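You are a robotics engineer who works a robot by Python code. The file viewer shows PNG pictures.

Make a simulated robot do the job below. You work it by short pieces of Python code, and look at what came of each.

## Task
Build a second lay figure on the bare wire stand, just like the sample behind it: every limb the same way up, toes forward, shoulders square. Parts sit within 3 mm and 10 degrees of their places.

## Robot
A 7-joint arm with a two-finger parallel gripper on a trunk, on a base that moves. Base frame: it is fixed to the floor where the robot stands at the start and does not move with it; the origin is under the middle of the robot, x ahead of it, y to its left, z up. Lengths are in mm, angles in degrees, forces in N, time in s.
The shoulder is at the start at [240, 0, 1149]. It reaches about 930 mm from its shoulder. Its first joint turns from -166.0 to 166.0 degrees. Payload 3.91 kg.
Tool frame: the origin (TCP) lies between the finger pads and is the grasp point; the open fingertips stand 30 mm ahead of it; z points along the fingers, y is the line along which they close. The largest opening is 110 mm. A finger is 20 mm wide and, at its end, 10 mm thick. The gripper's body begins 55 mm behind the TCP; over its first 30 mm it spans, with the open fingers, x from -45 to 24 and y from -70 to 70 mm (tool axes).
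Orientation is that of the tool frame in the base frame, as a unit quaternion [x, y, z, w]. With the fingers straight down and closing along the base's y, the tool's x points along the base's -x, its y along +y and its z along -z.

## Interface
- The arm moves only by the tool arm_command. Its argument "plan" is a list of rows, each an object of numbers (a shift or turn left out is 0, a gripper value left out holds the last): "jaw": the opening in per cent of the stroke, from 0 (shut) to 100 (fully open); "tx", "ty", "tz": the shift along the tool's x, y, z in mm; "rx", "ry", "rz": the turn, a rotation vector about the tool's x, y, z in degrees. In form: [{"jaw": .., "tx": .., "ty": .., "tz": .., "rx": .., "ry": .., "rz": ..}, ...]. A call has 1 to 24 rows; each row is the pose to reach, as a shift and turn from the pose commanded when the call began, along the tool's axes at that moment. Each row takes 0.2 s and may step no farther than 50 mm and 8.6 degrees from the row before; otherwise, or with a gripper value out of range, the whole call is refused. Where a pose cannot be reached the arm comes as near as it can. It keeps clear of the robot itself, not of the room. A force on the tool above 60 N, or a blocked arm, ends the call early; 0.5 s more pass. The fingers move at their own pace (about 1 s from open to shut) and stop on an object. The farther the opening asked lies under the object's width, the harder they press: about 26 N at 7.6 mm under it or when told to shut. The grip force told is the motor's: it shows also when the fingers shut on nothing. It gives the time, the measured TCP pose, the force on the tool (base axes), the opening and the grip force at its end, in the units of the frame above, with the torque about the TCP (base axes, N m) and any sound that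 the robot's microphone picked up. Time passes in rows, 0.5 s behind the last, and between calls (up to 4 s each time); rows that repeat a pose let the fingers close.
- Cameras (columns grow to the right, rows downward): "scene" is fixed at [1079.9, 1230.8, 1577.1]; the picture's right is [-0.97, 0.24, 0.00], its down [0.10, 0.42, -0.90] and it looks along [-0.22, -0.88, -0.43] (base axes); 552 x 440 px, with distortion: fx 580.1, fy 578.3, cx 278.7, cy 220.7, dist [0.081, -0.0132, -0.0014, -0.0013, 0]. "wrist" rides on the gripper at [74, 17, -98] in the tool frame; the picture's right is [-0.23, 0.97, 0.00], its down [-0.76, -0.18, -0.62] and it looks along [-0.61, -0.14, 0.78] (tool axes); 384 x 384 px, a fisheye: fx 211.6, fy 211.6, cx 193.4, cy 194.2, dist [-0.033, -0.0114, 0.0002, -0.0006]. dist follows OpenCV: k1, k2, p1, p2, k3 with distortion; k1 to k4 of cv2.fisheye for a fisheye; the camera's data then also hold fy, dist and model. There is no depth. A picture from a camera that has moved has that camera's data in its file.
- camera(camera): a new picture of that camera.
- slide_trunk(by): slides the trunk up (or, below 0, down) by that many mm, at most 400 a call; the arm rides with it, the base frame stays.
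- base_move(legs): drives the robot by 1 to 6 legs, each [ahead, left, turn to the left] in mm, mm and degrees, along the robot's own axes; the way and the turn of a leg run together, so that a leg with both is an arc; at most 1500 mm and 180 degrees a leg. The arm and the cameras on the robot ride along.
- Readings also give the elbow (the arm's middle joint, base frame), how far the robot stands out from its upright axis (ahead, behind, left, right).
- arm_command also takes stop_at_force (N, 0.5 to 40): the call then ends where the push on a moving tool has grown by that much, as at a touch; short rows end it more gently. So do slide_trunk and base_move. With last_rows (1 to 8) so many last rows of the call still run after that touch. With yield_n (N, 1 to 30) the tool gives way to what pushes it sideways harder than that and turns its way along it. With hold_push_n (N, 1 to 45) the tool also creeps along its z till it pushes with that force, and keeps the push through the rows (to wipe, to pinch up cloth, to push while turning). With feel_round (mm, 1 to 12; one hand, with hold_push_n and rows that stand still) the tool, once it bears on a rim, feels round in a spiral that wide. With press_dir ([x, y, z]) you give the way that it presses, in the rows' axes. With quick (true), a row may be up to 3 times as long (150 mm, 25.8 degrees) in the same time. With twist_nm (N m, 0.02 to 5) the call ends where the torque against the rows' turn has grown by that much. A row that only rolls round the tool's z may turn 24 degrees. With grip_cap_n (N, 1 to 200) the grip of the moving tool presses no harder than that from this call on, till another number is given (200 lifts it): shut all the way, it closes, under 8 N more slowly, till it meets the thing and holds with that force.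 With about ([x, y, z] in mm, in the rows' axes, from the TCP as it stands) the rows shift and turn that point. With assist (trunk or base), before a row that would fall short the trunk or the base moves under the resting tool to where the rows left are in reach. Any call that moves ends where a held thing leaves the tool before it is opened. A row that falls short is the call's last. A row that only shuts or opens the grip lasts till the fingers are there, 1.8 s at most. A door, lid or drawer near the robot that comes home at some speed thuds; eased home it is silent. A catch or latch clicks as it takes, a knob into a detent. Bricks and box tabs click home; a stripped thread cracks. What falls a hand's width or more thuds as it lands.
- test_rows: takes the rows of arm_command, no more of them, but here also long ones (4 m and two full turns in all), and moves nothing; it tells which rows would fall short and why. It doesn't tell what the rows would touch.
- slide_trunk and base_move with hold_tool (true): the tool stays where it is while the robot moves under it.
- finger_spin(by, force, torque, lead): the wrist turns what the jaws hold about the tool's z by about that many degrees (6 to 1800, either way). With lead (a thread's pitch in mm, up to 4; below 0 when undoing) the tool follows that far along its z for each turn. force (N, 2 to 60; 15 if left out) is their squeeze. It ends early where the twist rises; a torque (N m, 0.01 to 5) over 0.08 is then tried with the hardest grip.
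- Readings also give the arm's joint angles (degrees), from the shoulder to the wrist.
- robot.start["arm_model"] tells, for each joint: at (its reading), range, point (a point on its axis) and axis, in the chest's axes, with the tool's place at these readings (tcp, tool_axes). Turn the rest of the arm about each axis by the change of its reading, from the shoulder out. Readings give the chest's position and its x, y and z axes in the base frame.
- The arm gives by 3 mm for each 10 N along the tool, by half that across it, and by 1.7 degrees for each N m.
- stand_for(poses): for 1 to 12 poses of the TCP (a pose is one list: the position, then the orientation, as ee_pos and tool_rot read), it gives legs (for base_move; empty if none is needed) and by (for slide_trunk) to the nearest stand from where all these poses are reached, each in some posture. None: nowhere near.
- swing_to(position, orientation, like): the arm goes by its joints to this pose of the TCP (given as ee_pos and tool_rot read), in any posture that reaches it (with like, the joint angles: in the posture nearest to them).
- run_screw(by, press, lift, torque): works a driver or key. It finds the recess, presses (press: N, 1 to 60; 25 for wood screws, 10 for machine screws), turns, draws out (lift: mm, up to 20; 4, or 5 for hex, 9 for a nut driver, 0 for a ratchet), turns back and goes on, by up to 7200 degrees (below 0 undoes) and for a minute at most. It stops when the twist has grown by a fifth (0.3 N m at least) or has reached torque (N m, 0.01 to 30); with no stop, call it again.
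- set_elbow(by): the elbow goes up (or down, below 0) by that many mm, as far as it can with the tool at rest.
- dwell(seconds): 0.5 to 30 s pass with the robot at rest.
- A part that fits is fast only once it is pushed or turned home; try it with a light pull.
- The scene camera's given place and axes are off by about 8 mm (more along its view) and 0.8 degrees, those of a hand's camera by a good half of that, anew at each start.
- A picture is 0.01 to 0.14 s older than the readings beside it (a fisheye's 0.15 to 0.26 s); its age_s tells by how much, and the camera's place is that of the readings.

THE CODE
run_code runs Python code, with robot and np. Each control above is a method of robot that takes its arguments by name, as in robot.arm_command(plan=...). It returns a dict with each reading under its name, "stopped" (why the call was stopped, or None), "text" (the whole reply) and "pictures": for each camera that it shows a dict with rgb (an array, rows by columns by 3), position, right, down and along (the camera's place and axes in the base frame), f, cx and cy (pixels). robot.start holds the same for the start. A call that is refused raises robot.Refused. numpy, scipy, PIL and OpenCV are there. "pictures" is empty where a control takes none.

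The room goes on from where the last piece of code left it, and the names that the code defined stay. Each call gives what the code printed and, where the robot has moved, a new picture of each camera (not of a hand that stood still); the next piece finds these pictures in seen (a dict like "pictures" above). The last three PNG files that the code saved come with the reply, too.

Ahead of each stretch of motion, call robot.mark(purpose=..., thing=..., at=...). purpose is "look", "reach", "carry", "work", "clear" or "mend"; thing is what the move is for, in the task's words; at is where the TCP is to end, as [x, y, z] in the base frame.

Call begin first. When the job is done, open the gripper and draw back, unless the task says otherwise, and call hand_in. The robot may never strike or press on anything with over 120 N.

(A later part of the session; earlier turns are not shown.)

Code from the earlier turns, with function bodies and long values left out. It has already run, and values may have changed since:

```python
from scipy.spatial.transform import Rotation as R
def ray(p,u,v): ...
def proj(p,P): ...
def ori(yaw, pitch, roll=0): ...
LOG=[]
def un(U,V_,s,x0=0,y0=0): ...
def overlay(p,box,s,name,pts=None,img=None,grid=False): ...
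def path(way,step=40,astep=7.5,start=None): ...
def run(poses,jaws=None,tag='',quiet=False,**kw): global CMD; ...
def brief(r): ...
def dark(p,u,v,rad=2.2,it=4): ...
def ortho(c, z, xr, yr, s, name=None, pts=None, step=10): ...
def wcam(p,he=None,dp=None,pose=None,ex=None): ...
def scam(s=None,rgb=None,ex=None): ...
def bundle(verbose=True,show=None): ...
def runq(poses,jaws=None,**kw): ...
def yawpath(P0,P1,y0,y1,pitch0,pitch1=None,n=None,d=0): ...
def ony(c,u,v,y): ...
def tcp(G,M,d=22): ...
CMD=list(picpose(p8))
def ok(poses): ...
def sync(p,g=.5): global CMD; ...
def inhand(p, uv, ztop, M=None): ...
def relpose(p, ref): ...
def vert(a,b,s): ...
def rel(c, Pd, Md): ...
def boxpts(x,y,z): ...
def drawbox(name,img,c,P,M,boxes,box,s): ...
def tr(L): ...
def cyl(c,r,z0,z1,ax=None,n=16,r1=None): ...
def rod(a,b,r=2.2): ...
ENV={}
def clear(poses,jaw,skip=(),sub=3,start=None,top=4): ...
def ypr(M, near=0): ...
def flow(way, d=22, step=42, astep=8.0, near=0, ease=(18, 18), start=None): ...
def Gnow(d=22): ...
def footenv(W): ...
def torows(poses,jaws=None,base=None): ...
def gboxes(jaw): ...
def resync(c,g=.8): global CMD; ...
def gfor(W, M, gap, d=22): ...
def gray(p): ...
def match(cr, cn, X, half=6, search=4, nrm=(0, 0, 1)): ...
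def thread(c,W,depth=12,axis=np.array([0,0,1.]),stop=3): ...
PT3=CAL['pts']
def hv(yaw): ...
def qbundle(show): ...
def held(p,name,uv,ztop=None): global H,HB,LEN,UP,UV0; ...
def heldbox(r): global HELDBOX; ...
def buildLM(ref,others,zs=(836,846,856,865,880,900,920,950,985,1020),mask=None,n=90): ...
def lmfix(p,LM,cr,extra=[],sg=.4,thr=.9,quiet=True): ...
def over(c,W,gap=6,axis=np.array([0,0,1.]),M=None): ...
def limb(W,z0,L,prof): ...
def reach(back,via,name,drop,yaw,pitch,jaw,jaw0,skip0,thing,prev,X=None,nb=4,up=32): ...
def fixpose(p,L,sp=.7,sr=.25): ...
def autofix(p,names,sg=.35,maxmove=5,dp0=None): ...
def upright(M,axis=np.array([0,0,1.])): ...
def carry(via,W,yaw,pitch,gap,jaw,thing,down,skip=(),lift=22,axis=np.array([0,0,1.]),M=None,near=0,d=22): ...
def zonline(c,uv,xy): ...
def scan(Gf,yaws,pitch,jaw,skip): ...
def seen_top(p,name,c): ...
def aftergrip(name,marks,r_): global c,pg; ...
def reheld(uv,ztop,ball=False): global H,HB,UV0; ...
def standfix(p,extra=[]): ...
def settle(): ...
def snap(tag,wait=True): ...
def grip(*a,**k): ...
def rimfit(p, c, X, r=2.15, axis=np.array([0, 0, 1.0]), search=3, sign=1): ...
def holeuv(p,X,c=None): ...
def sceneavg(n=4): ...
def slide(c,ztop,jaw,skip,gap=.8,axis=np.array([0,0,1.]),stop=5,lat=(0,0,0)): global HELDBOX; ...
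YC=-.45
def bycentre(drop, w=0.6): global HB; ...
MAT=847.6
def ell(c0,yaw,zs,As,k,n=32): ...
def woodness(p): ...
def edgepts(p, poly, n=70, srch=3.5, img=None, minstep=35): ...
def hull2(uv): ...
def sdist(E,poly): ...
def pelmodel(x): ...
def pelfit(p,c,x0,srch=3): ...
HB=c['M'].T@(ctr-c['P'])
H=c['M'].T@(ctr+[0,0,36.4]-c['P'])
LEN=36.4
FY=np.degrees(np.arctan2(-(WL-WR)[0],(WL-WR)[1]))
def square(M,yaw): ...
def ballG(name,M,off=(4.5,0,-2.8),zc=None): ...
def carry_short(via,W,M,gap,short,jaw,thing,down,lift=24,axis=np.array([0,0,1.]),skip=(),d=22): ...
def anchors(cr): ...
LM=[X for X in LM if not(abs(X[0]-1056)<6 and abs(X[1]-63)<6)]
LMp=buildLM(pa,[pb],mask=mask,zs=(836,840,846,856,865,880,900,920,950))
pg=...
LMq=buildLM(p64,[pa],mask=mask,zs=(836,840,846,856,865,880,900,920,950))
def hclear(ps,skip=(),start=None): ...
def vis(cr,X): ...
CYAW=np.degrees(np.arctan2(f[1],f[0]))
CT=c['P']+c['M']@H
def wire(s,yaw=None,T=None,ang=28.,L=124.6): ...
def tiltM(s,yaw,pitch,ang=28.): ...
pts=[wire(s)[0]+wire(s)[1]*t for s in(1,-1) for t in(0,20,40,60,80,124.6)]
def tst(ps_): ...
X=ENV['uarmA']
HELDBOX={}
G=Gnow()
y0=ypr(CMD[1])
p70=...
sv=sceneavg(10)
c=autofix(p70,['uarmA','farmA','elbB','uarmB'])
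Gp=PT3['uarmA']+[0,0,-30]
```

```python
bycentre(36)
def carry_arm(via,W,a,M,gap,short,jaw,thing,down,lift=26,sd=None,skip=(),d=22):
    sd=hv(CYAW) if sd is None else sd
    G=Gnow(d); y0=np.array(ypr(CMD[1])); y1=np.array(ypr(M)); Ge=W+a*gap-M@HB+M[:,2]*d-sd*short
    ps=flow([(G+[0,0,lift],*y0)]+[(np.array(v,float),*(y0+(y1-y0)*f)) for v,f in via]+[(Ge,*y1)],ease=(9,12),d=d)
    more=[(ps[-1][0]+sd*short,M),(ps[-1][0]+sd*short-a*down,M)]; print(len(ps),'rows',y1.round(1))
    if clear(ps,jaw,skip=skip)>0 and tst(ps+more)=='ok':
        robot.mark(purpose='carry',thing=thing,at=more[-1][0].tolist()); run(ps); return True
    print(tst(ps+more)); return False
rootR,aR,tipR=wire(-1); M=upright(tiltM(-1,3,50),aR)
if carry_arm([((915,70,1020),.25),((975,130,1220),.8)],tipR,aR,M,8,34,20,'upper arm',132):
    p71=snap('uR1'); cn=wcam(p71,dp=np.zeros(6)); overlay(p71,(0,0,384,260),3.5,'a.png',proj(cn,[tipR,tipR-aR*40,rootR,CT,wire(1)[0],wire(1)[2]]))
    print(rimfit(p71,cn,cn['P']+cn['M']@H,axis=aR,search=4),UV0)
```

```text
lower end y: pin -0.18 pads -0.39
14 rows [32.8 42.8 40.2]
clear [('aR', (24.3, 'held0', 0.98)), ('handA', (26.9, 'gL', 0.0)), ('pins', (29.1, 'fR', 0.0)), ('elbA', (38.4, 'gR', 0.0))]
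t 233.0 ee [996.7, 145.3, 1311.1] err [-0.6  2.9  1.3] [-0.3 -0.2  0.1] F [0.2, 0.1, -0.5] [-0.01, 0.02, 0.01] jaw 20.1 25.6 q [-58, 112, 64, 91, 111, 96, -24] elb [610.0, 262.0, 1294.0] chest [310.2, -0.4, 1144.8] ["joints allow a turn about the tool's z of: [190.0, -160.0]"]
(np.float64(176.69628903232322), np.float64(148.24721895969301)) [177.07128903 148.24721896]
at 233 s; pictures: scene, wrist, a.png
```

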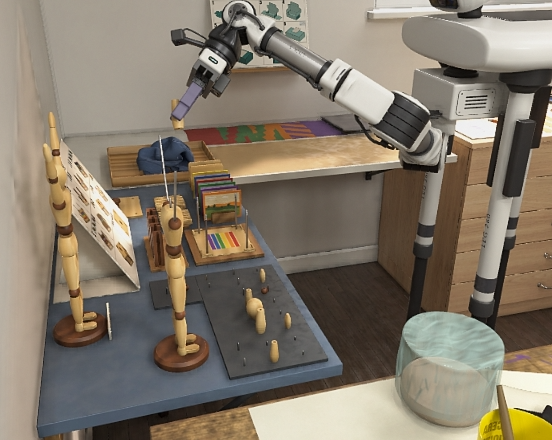

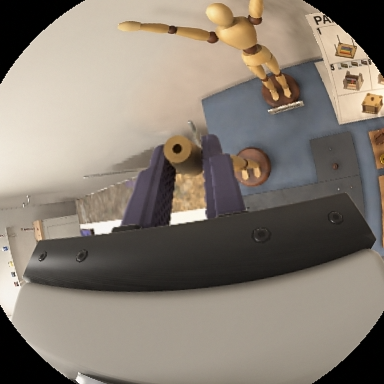

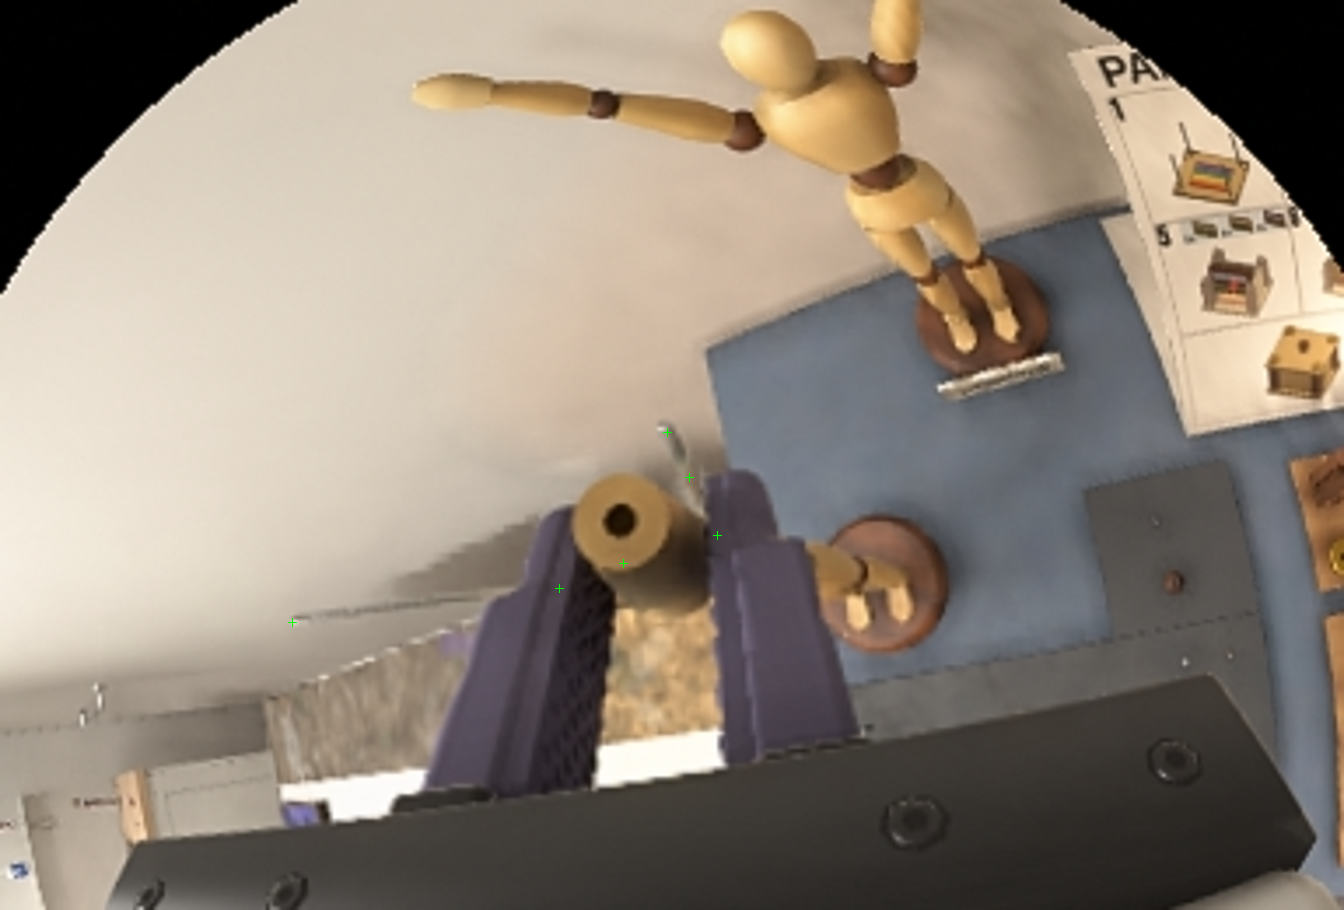

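```python
c=standfix(p71); c71=c
u,v=proj(c,tipR)[0]; bx=(int(u)-14,int(v)-10,int(u)+18,int(v)+22); print(bx); overlay(p71,bx,30,'a.png',proj(c,[tipR,tipR-aR*4,tipR-aR*10,tipR-aR*30]))
overlay(p71,(105,0,275,70),8,'b.png')
sv=sceneavg(8); pp=proj(sv,[tipR,tipR-aR*30,tipR-aR*80,c['P']+c['M']@HB,c['P']+c['M']@H]); print(pp.round(2)); overlay(sv,(145,85,205,175),11,'c.png',pp)
```

```text
lm 2 rms 0.3 dp [-0.35  0.45 -0.33  0.15  0.18  0.07] vs cmd [-1.34  2.99  1.08]
(176, 112, 208, 144)
[[159.15 134.3 ]
 [161.28 150.25]
 [164.79 176.84]
 [177.9  128.61]
 [174.08 100.54]]
at 233 s; pictures: a.png, b.png, c.png
```

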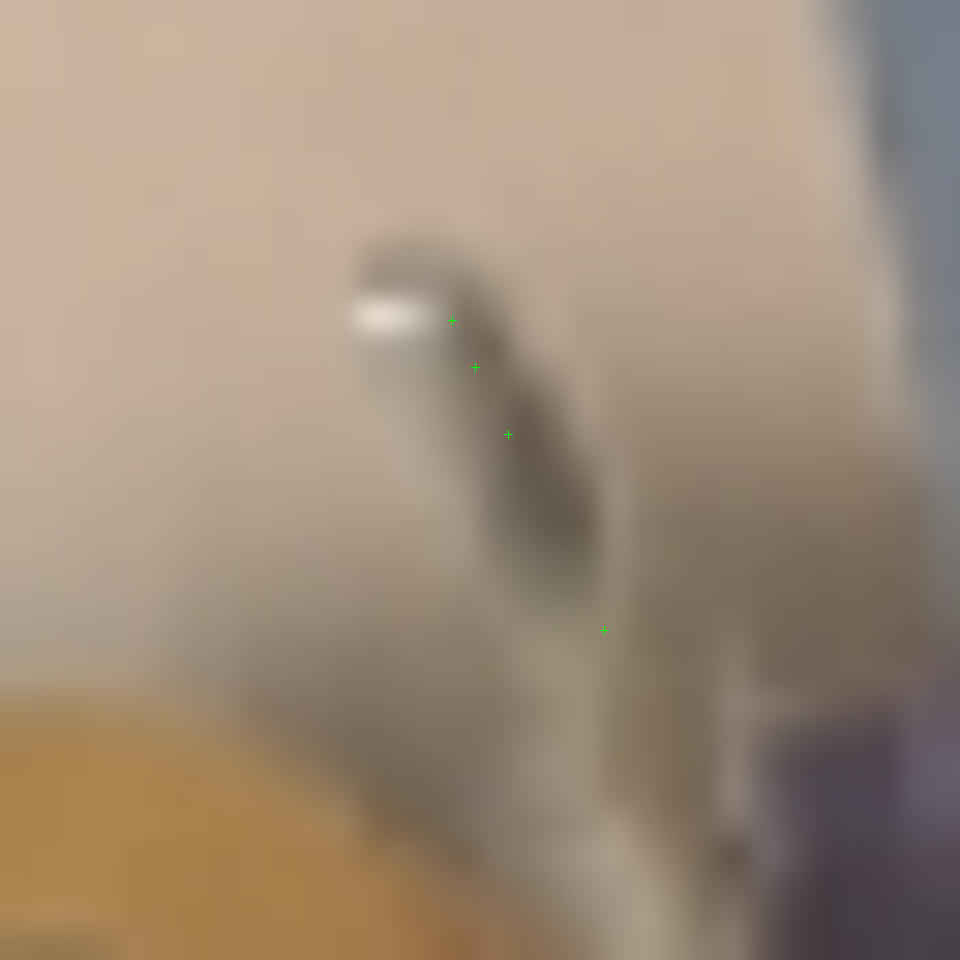

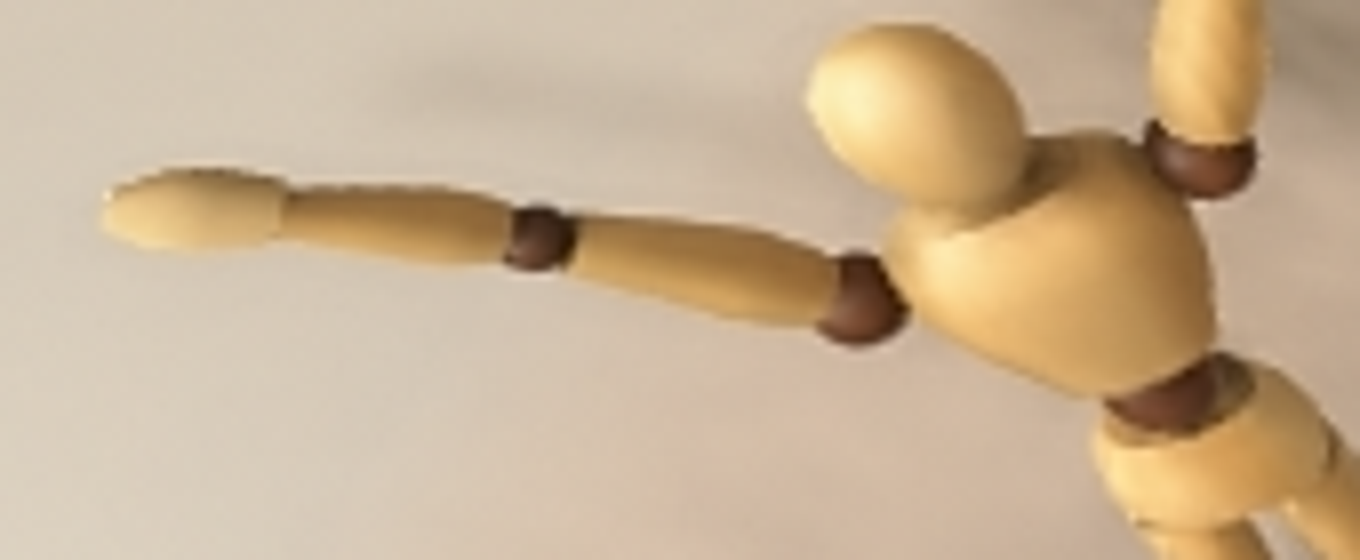

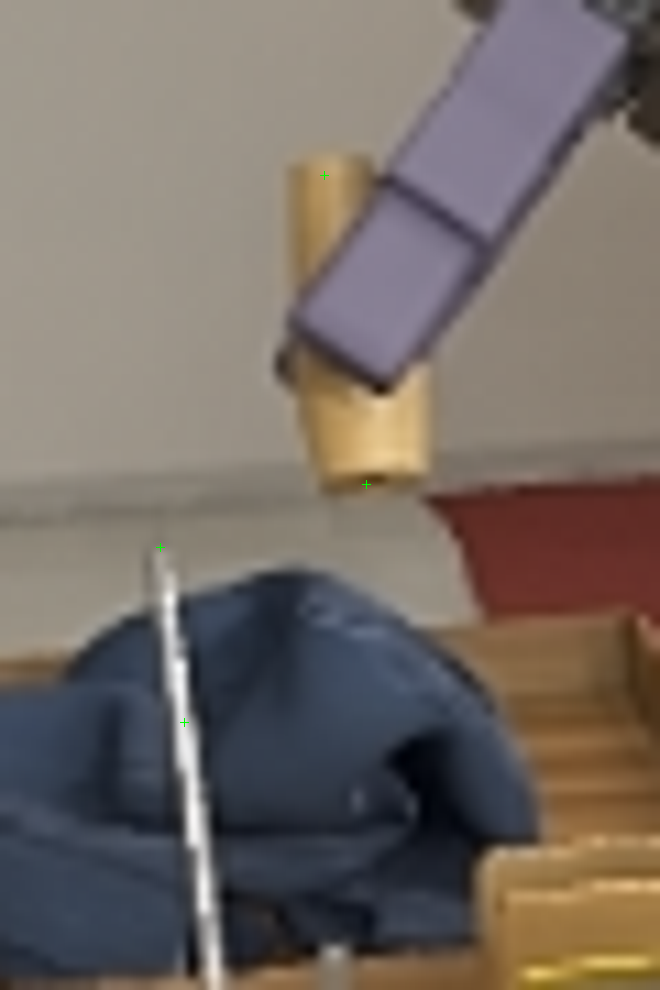

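```python
def onplane(c,uv,X,a):
    o,d=ray(c,*uv); return o+d*((X-o)@a)/(d@a)
W=onplane(c,un(414,298,30,176,112),tipR,aR); print((W-tipR).round(2))
def vis2(cr,X):
    u,v=proj(cr,X)[0]; return 8<u<375 and 8<v<195 and np.hypot(u-193,v-194)<208 and not(120<u<250 and 128<v<230)
ALL=LM+LMq+LMp+[PT3['elbB'],PT3['mat2']]
r=over(c,W,gap=6,axis=aR,M=M)
p72=snap('uR2'); A=[X for X in ALL if vis2(c71,X)]+[wire(1)[2]]; print(len(A))
c=lmfix(p72,A,c71,thr=.9); bot=c['P']+c['M']@HB; d=bot-W; print('bottom-tip',(d-aR*(d@aR)).round(2),(d@aR).round(2),'tilt',np.degrees(np.cross(aR,c['M']@(H-HB)/LEN)).round(2))
sv=sceneavg(8); pp=proj(sv,[W,W-aR*30,bot,c['P']+c['M']@H]); print(pp.round(2)); overlay(sv,(140,95,180,155),16,'c.png',pp)
```

```text
[0.86 0.86 0.43]
41
lm 26 rms 0.44 dp [-0.86  0.49  0.46  0.2   0.08  0.  ] vs cmd [-1.51  1.35  0.68]
bottom-tip [-0.05 -1.18 -0.63] 6.46 tilt [ 0.35 -0.17 -0.1 ]
[[158.68 134.23]
 [160.81 150.2 ]
 [158.24 130.94]
 [154.54 102.74]]
at 235 s; pictures: scene, wrist, c.png
```

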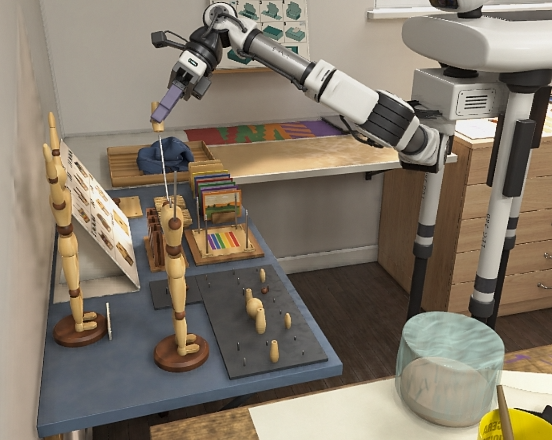

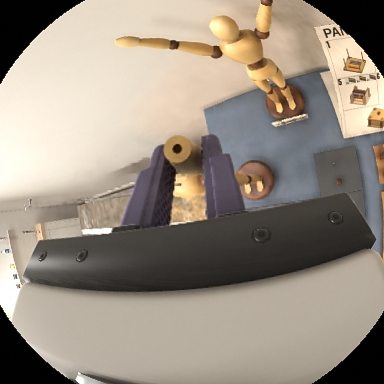

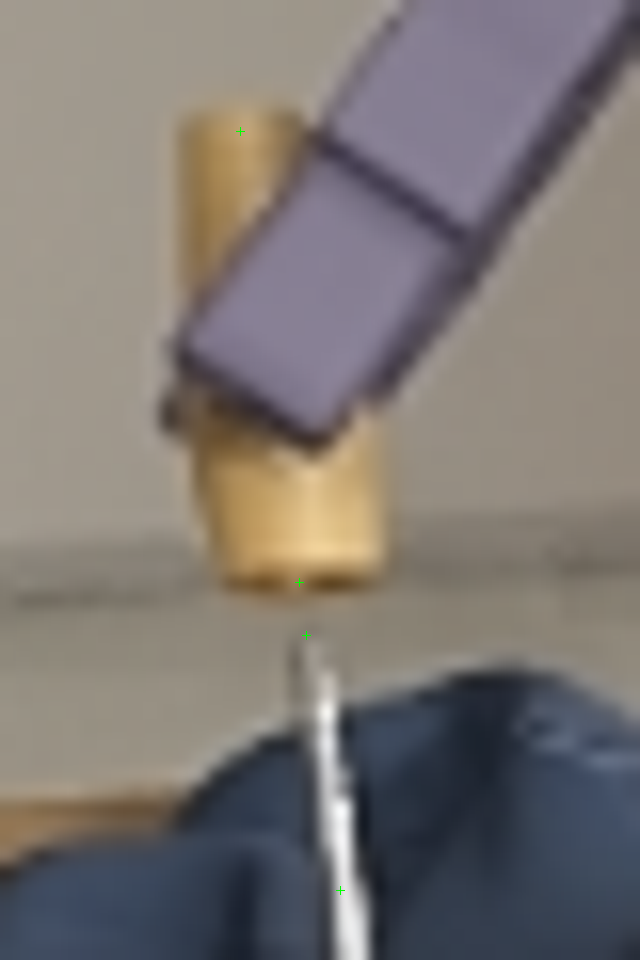

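```python
r=thread(c,W,depth=12,axis=aR,stop=2.5)
p73=snap('uR3',wait=False); c72=wcam(p72)
c=lmfix(p73,A,c72,thr=.9); bot=c['P']+c['M']@HB; d=bot-W; print('bottom-tip',(d-aR*(d@aR)).round(2),(d@aR).round(2),rimfit(p73,c,c['P']+c['M']@H,axis=aR,search=4),UV0)
sv=sceneavg(6); pp=proj(sv,[W,W-aR*30,W-aR*60,bot,c['P']+c['M']@H]); overlay(sv,(140,105,190,180),12,'c.png',pp)
```

```text
lateral [0.05 1.18 0.63] gap 6.5
t 236.9 ee [1031.6, 155.0, 1293.7] err [-1.3  1.9  2. ] [-0.1 -0.3  0.1] F [-0.2, 0.1, 0.0] [0.02, 0.02, 0.02] jaw 20.1 25.9 q [-55, 111, 68, 86, 113, 92, -22] elb [626.0, 252.0, 1289.0] chest [310.3, -0.4, 1144.7] ["joints allow a turn about the tool's z of: [190.0, -170.0]"]
lm 24 rms 0.44 dp [-0.5   0.01 -0.25  0.13  0.05  0.14] vs cmd [-1.38  0.97  1.19]
bottom-tip [ 0.1  -0.16 -0.09] -11.37 (np.float64(176.69628903232314), np.float64(148.247218959693)) [177.07128903 148.24721896]
at 237 s; pictures: scene, wrist, c.png
```

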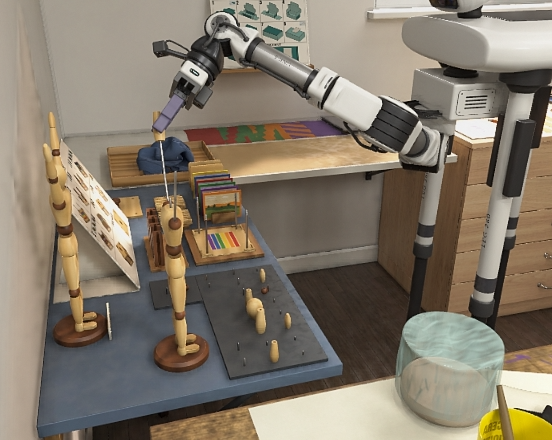

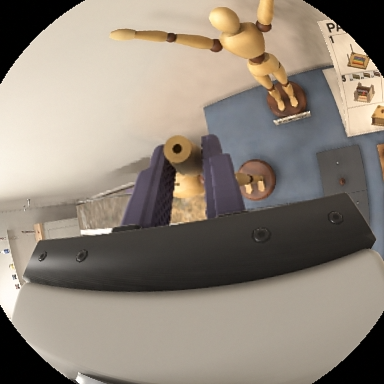

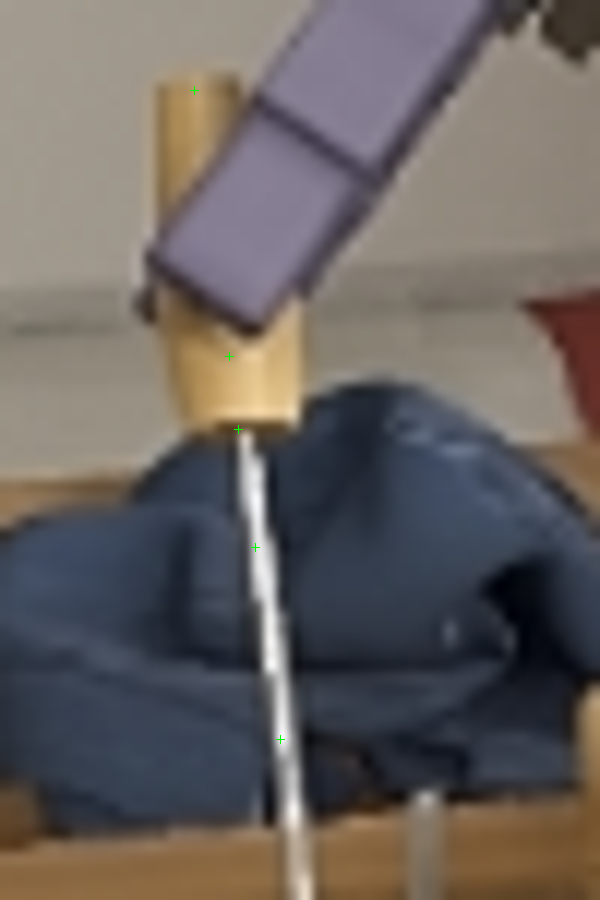

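```python
def slide_to(c,B,a,jaw,skip,stop=4,gap=0.):
    global HELDBOX
    HELDBOX={}; bot=c['P']+c['M']@HB; Pe=CMD[0]+(B+a*gap-bot)
    ps=path([(Pe+a*5,CMD[1],12),(Pe,CMD[1],2.5)]) if np.linalg.norm(Pe-CMD[0])>8 else path([(Pe,CMD[1],2.5)])
    if clear(ps,jaw,skip=skip)>0 and ok(ps): return run(ps,stop_at_force=stop)
r=slide_to(c,rootR+.5*(W-tipR),aR,20,('aR',),gap=.8)
p74=snap('uR4',wait=False); c=standfix(p74); bot=c['P']+c['M']@HB; d=bot-rootR; print('bottom-root',(d-aR*(d@aR)).round(2),(d@aR).round(2))
overlay(p74,(0,0,384,260),3.5,'a.png',proj(c,[c['P']+c['M']@H,tipR,CT,wire(1)[0],wire(1)[2]]))
sv=sceneavg(6); pp=proj(sv,pts+[CT]); overlay(sv,(140,125,210,250),9,'c.png',pp)
```

```text
clear [('chest', (8.4, 'fR', 0.97)), ('spine', (31.2, 'fR', 0.97)), ('aL', (77.9, 'fR', 0.97)), ('waistB', (84.5, 'fR', 0.97))]
t 242.0 ee [1027.4, 205.6, 1193.2] err [-1.8  0.1  0.9] [-0.1 -0.3  0.1] F [0.7, 0.1, 0.0] [-0.03, 0.02, -0.03] jaw 20.1 25.9 q [-63, 102, 74, 95, 119, 85, -24] elb [599.0, 297.0, 1231.0] chest [310.3, -0.4, 1144.7] ["joints allow a turn about the tool's z of: [200.0, -180.0]"]
lm 7 rms 0.47 dp [-0.07 -0.07 -0.11 -0.06 -0.02  0.05] vs cmd [-1.01 -0.03  1.24]
bottom-root [ 0.85 -0.44 -0.26] 1.33
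at 242 s; pictures: scene, wrist, a.png, c.png
```

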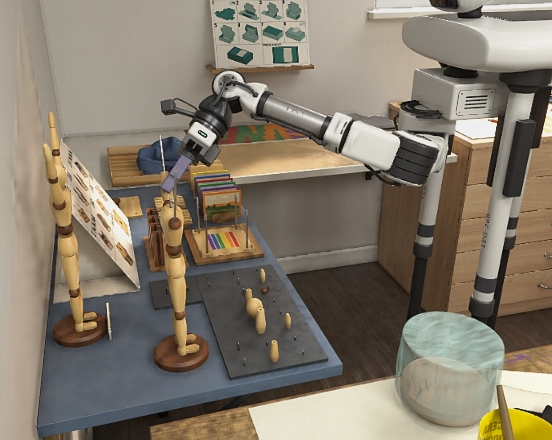

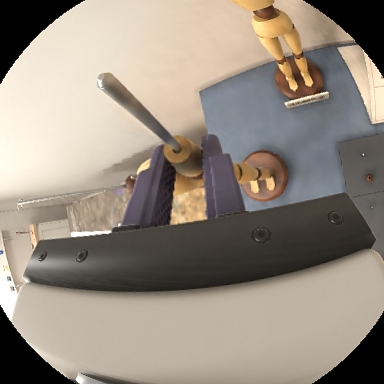

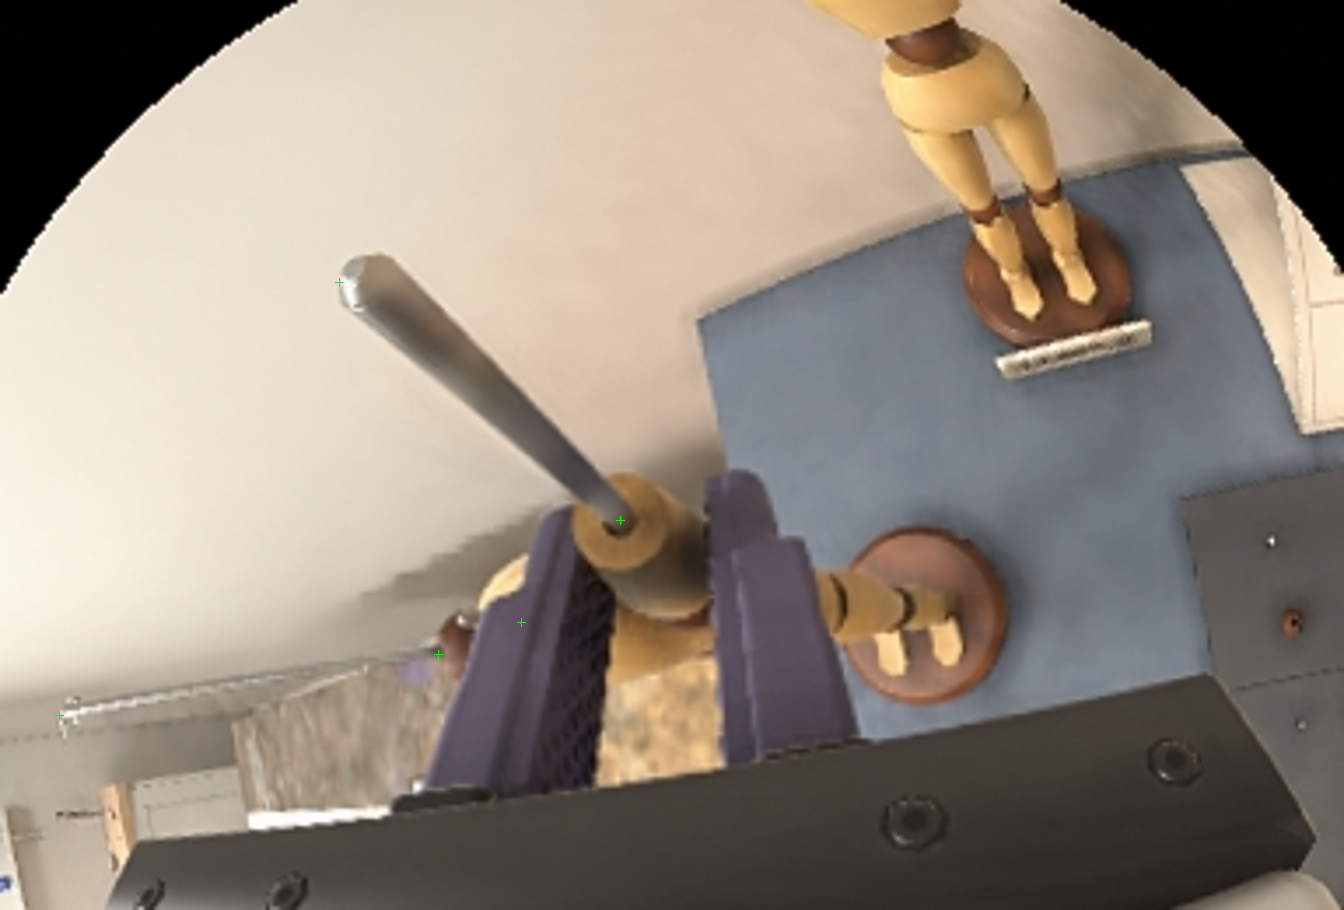

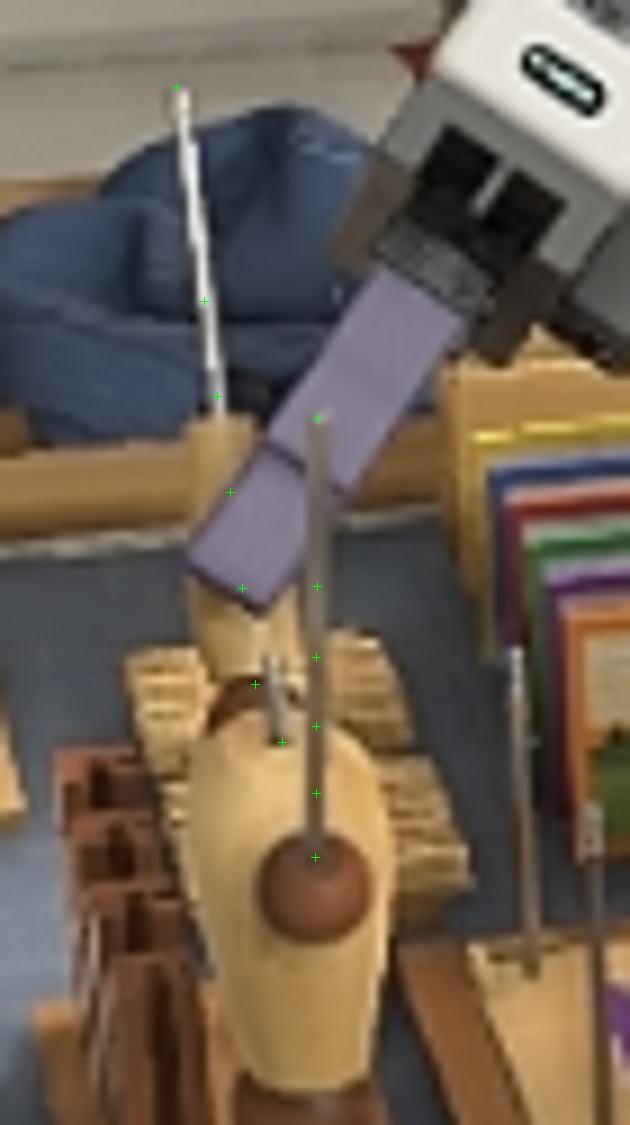

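```python
def limbax(B,a,L,prof):
    X=limb(np.zeros(3),0,L,prof); v=np.cross([0,0,1.],a); Rm=R.from_rotvec(v/np.linalg.norm(v)*np.arcsin(np.linalg.norm(v))).as_matrix(); return B+X@Rm.T
ENV['uR']=limbax(rootR,aR,53.1,[8,10.3,11,10.5,9.8,8.5,6.6])
W_R=W.copy(); c71=wcam(p71)
pp=ENV['pins']; near=pp[np.linalg.norm(pp[:,:2]-PT3['elbA'][:2],axis=1)<40]; print(near.min(0).round(1),near.max(0).round(1))
OFF=(6.2,0,-3.4)
for pit in(56,):
  for yw in(10,20,30,40,50):
    M_=ori(yw,pit); G_=ballG('elbA',M_,OFF)
    print(pit,yw,tst(flow([(np.array([990,200,1190.]),*ypr(CMD[1])),(G_+[0,0,60],yw,pit),(G_,yw,pit)])),(tcp(G_,M_)+M_@[-10,0,28.6])[2].round(1),end=' '); clear([(tcp(G_,M_),M_)],28,skip=('elbA',),start=(tcp(G_+[0,0,30],M_),M_),top=3)
M_=tiltM(-1,3,56); print(tst(flow([(np.array([990,150,1250.]),*ypr(M_)),(tipR+aR*40,*ypr(M_))])))
```

```text
[817.   85.3 846. ] [821.   88.7 864. ]
56 10 ok 849.0 clear [('pins', (6.4, 'fL', 0.67)), ('handA', (15.0, 'gL', 0.67)), ('farmA', (31.0, 'fR', 0.67))]
56 20 ok 849.0 clear [('pins', (8.6, 'fL', 0.67)), ('handA', (11.7, 'gL', 0.67)), ('farmA', (34.3, 'fR', 0.67))]
56 30 ok 849.0 clear [('handA', (9.7, 'gL', 0.67)), ('pins', (10.9, 'fL', 0.67)), ('farmA', (38.2, 'fR', 0.67))]
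56 40 ok 849.0 clear [('handA', (10.8, 'gL', 0.67)), ('pins', (11.0, 'fR', 0.67)), ('farmA', (40.9, 'fR', 0.67))]
56 50 ok 849.0 clear [('pins', (8.7, 'fR', 0.67)), ('handA', (14.6, 'gL', 0.67)), ('farmA', (41.3, 'fL', 0.67))]
ok
at 242 s; pictures: scene, wrist
```

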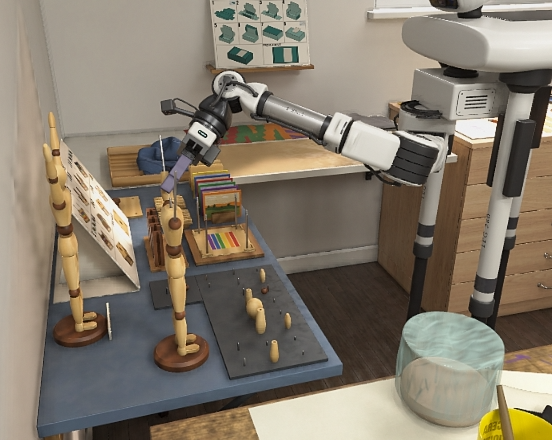

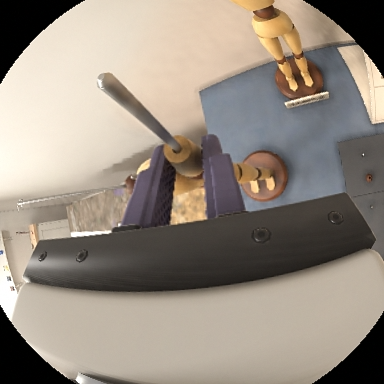

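```python
def leave(dist=(18,44),rise=0):
    G=Gnow(); y0=ypr(CMD[1]); return [(G-hv(CYAW)*dist[0],*y0),(G-hv(CYAW)*dist[1]+[0,0,rise],*y0)]
M_=ori(25,56); Gb=ballG('elbA',M_,OFF)
p75=reach(leave(),[(np.array([885,130,1030.]),27,54,10)],'elbA',0,25,56,28,31,('aR',),'elbow ball','upper arm',X=Gb,up=30,nb=3)
```

```text
clear [('uR', (2.9, 'fR', 0.0)), ('chest', (13.2, 'fR', 0.0)), ('spine', (27.0, 'fR', 0.0)), ('aL', (74.1, 'fR', 0.0))]
clear [('elbA', (4.9, 'fR', 0.97)), ('pins', (9.7, 'fL', 0.97)), ('handA', (10.2, 'gL', 0.97)), ('farmA', (36.3, 'fR', 0.97))]
t 245.7 ee [815.7, 88.5, 908.5] err [1.2 1.  0.2] [-0.2 -0.1  0.1] F [0.8, -0.1, 0.1] [-0.04, -0.01, 0.01] jaw 28.0 0.1 q [-80, 74, 98, 140, 140, 93, -82] elb [503.0, 335.0, 1047.0] chest [310.5, -0.6, 1146.3] ["joints allow a turn about the tool's z of: [290.0, -120.0]"]
at 246 s; pictures: scene, wrist, a.png
```

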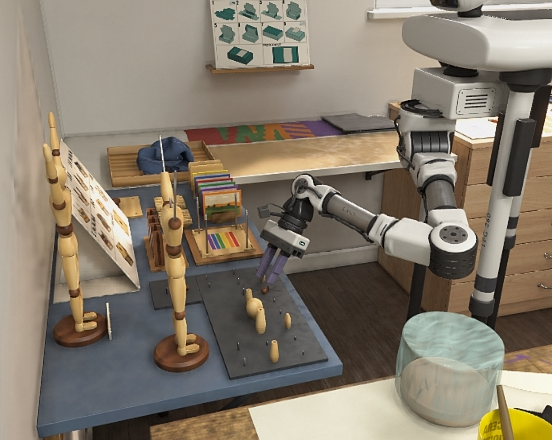

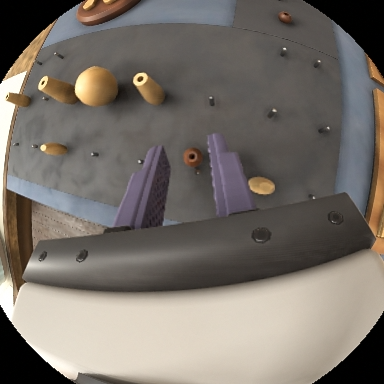

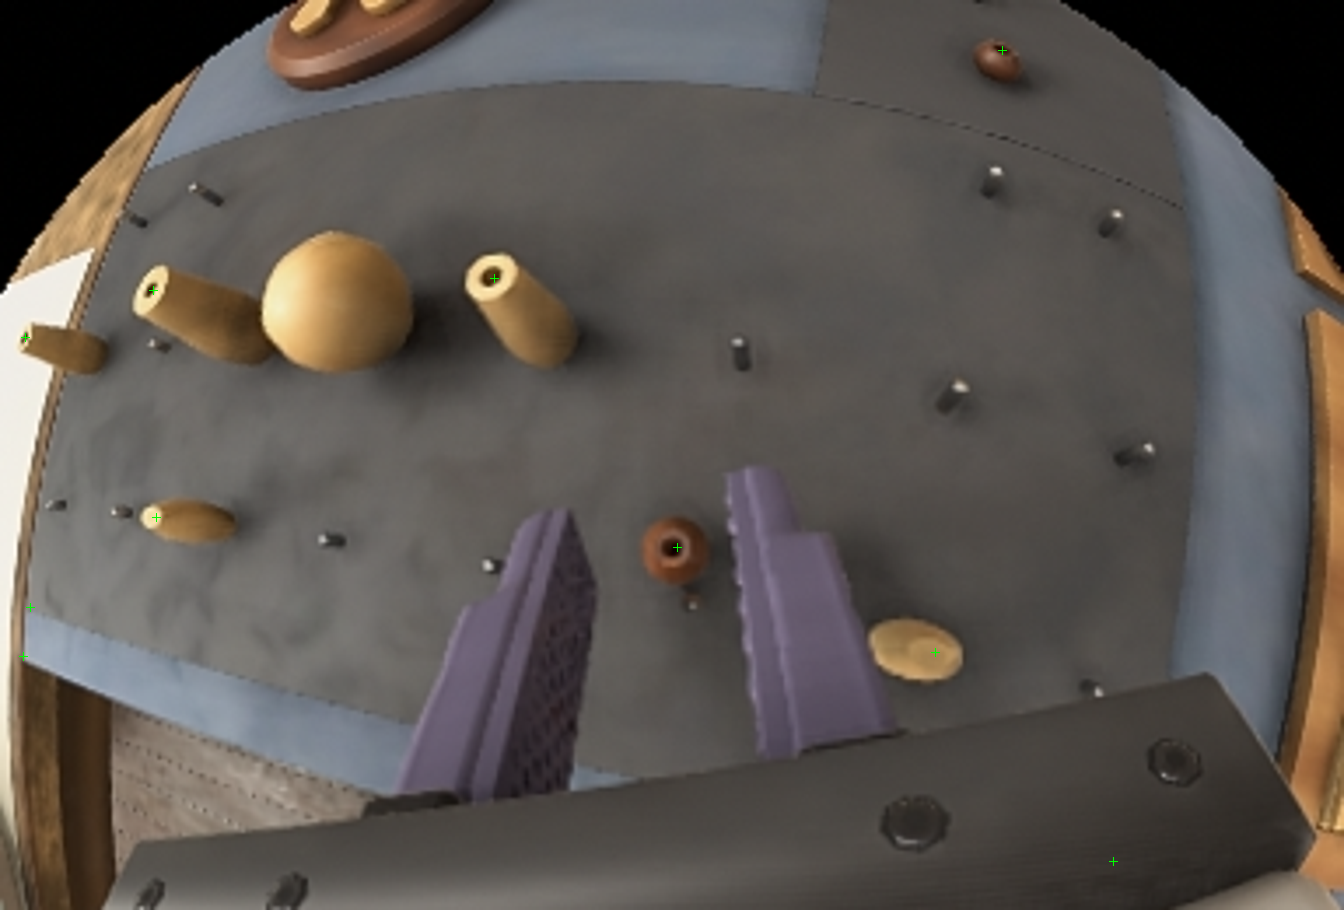

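```python
c=autofix(p75,['elbA','farmA','elbB','uarmB','farmB']); seen_top(p75,'elbA',c)
T=PT3['elbA']; ctr=np.r_[T[:2],(T[2]+MAT)/2]; ang=np.linspace(0,2*np.pi,12,endpoint=False)
overlay(p75,(175,138,215,180),24,'a.png',proj(c,[T]+[ctr+7.5*np.array([np.cos(t),np.sin(t),0]) for t in ang]))
sv=sceneavg(6); overlay(sv,(140,125,210,250),9,'c.png',proj(sv,pts+[CT,rootR+aR*53.1]))
```

```text
dp [ 0.   -0.98 -0.62 -0.   -0.06  0.07] res [[0.44, -0.31], [-0.36, 0.32], [0.02, 0.1], [0.04, 0.11], [-0.11, -0.24]]
elbA seen [-0.38  0.31  0.  ]
at 246 s; pictures: a.png, c.png
```

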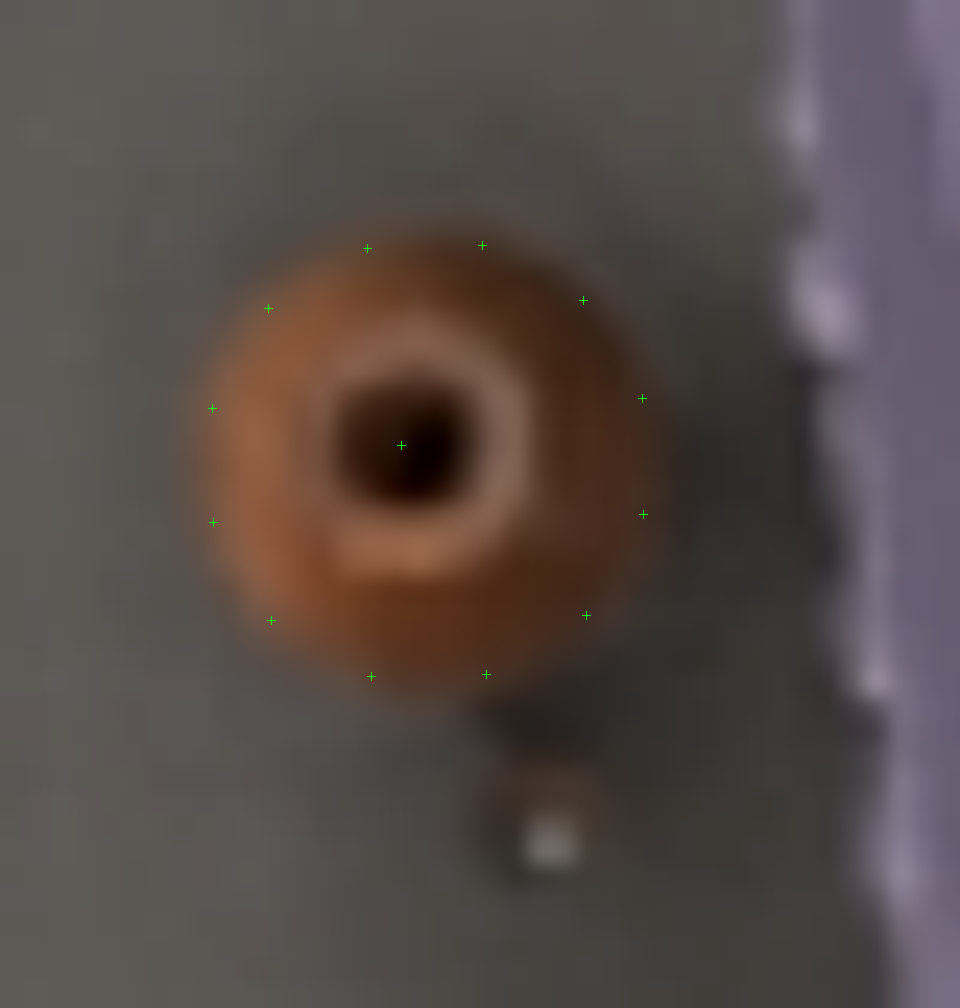

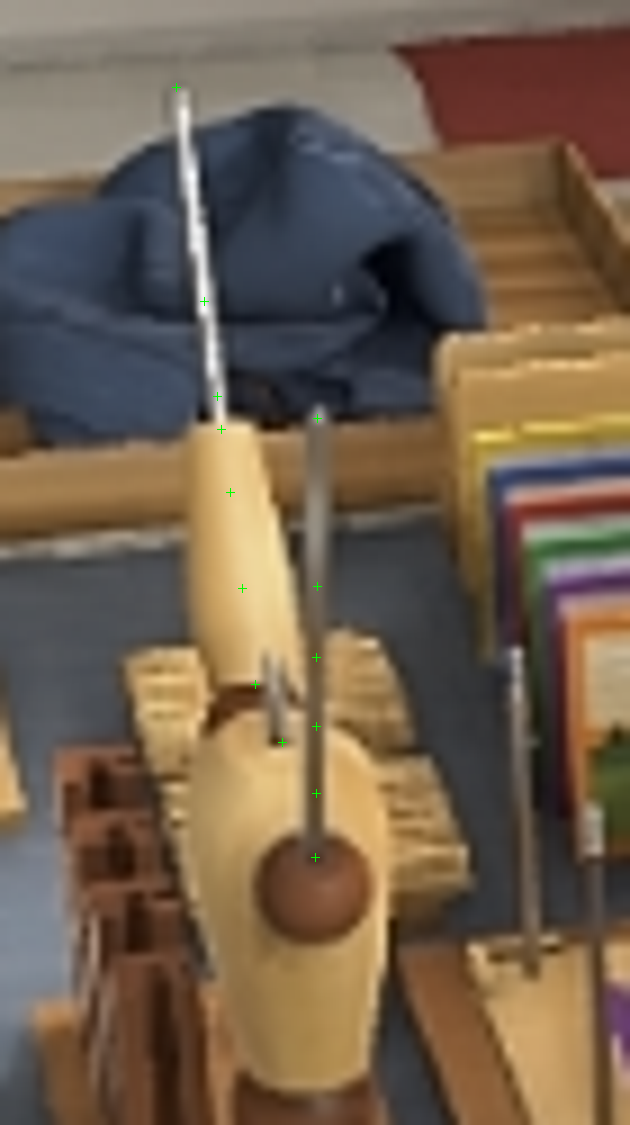

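```python
def grip2(c,Gp,yaw,pitch,stop=2,cap=18,d=22):
    M=ori(yaw,pitch); Pc,Mc=rel(c,tcp(Gp,M,d)-M[:,1]*YC,M)
    ps=path([(Pc+[0,0,5],Mc,14),(Pc,Mc)])
    run(ps[:-1],quiet=True); r=run(ps[-1:],quiet=True,stop_at_force=stop)
    if r['stopped']: return r
    r=run([tuple(CMD)],jaws=0,grip_cap_n=cap); LOG[-1]=('still',LOG[-1][1]); return r
Gb=ballG('elbA',ori(25,56),OFF); r=grip2(c,Gb,25,56)
if not r['stopped']:
    aftergrip('elbA',['farmA','uarmB','elbB','farmB'],7.9); print('ball centre in tool',((H+HB)/2).round(2))
```

```text
t 249.6 ee [820.5, 91.4, 878.5] err [ 0.3  0.1 -0.2] [-0.3 -0.2  0.2] F [0.9, -0.2, -0.6] [0.02, -0.02, 0.0] jaw 14.2 14.6 q [-81, 73, 103, 138, 144, 90, -82] elb [498.0, 330.0, 1031.0] chest [310.5, -0.6, 1146.3] ['mean force: [-0.15, -0.1, -0.24]', "joints allow a turn about the tool's z of: [290.0, -120.0]"]
skip farmB
dp [-0.09  0.13 -0.54 -0.01 -0.07  0.08] res [[0.06, 0.19], [-0.01, -0.14], [-0.06, -0.15]]
top moved [-0.44  0.79  0.  ]
top [-2.52 -0.56 20.32] bottom [-9.420e+00  3.000e-02  3.062e+01] len 12.4
resync [ 0.69  0.17 -0.48] [-0.28 -0.21  0.19]
lowest corner [828.   94.6 848.9]
ball centre in tool [-5.97 -0.27 25.47]
at 250 s; pictures: scene, wrist, a.png
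```

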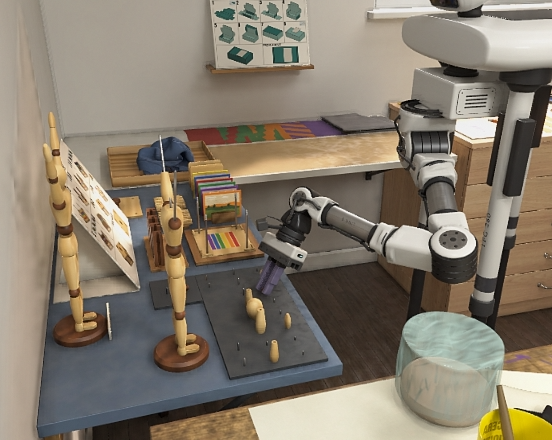

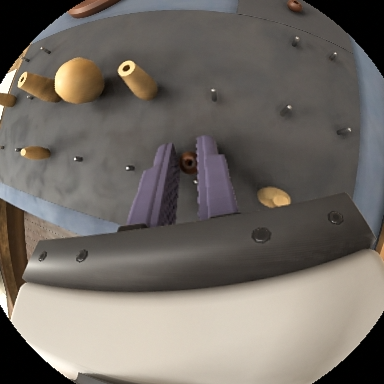

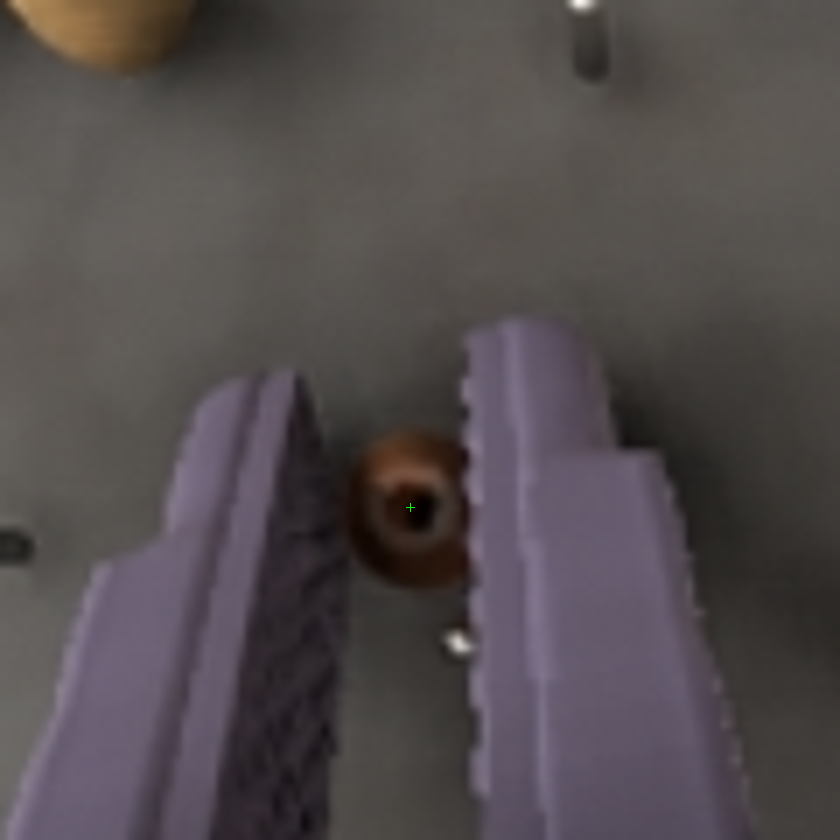

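```python
LEN=13.; reheld(un(413,507,7,130,90),860.3,ball=True); heldbox(7.9)
M=upright(tiltM(-1,3,56),aR)
if carry_arm([((862,98,1020),.3),((965,130,1215),.85)],W_R,aR,M,8,32,14,'elbow ball',79,lift=24):
    p76=snap('eR1'); cn=wcam(p76,dp=np.zeros(6))
    c=lmfix(p76,A,c71,thr=.85); c76=c
    u,v=proj(c,W_R)[0]; bx=(int(u)-16,int(v)-10,int(u)+16,int(v)+22); print(bx); overlay(p76,bx,30,'a.png',proj(c,[W_R,W_R-aR*4,W_R-aR*10,W_R-aR*30]))
    overlay(p76,(150,110,230,190),11,'b.png',[UV0])
    print(rimfit(p76,c,c['P']+c['M']@H,axis=aR,search=4),UV0)
```

```text
[-2.37 -0.28 20.05] [-9.64 -0.33 30.82]
14 rows [37.8 47.3 43.4]
clear [('pins', (2.6, 'held0', 0.0)), ('handA', (18.3, 'gL', 0.0)), ('aR', (23.0, 'held0', 0.98)), ('farmA', (37.6, 'fR', 0.0))]
t 252.9 ee [1003.5, 147.7, 1303.9] err [-0.6 -0.5  1.6] [ 0.  0. -0.] F [0.5, -0.3, -0.3] [0.05, -0.01, 0.03] jaw 14.2 14.4 q [-56, 116, 69, 85, 106, 97, -23] elb [616.0, 244.0, 1310.0] chest [310.4, -0.2, 1143.7] ["joints allow a turn about the tool's z of: [190.0, -160.0]"]
lm 31 rms 0.44 dp [-0.42  0.51 -0.28  0.31 -0.01 -0.01] vs cmd [-0.52 -0.21  1.04]
(169, 111, 201, 143)
(np.float64(184.0714285714285), np.float64(163.12499999999997)) [188.57142857 162.        ]
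at 253 s; pictures: scene, wrist, a.png, b.png
```

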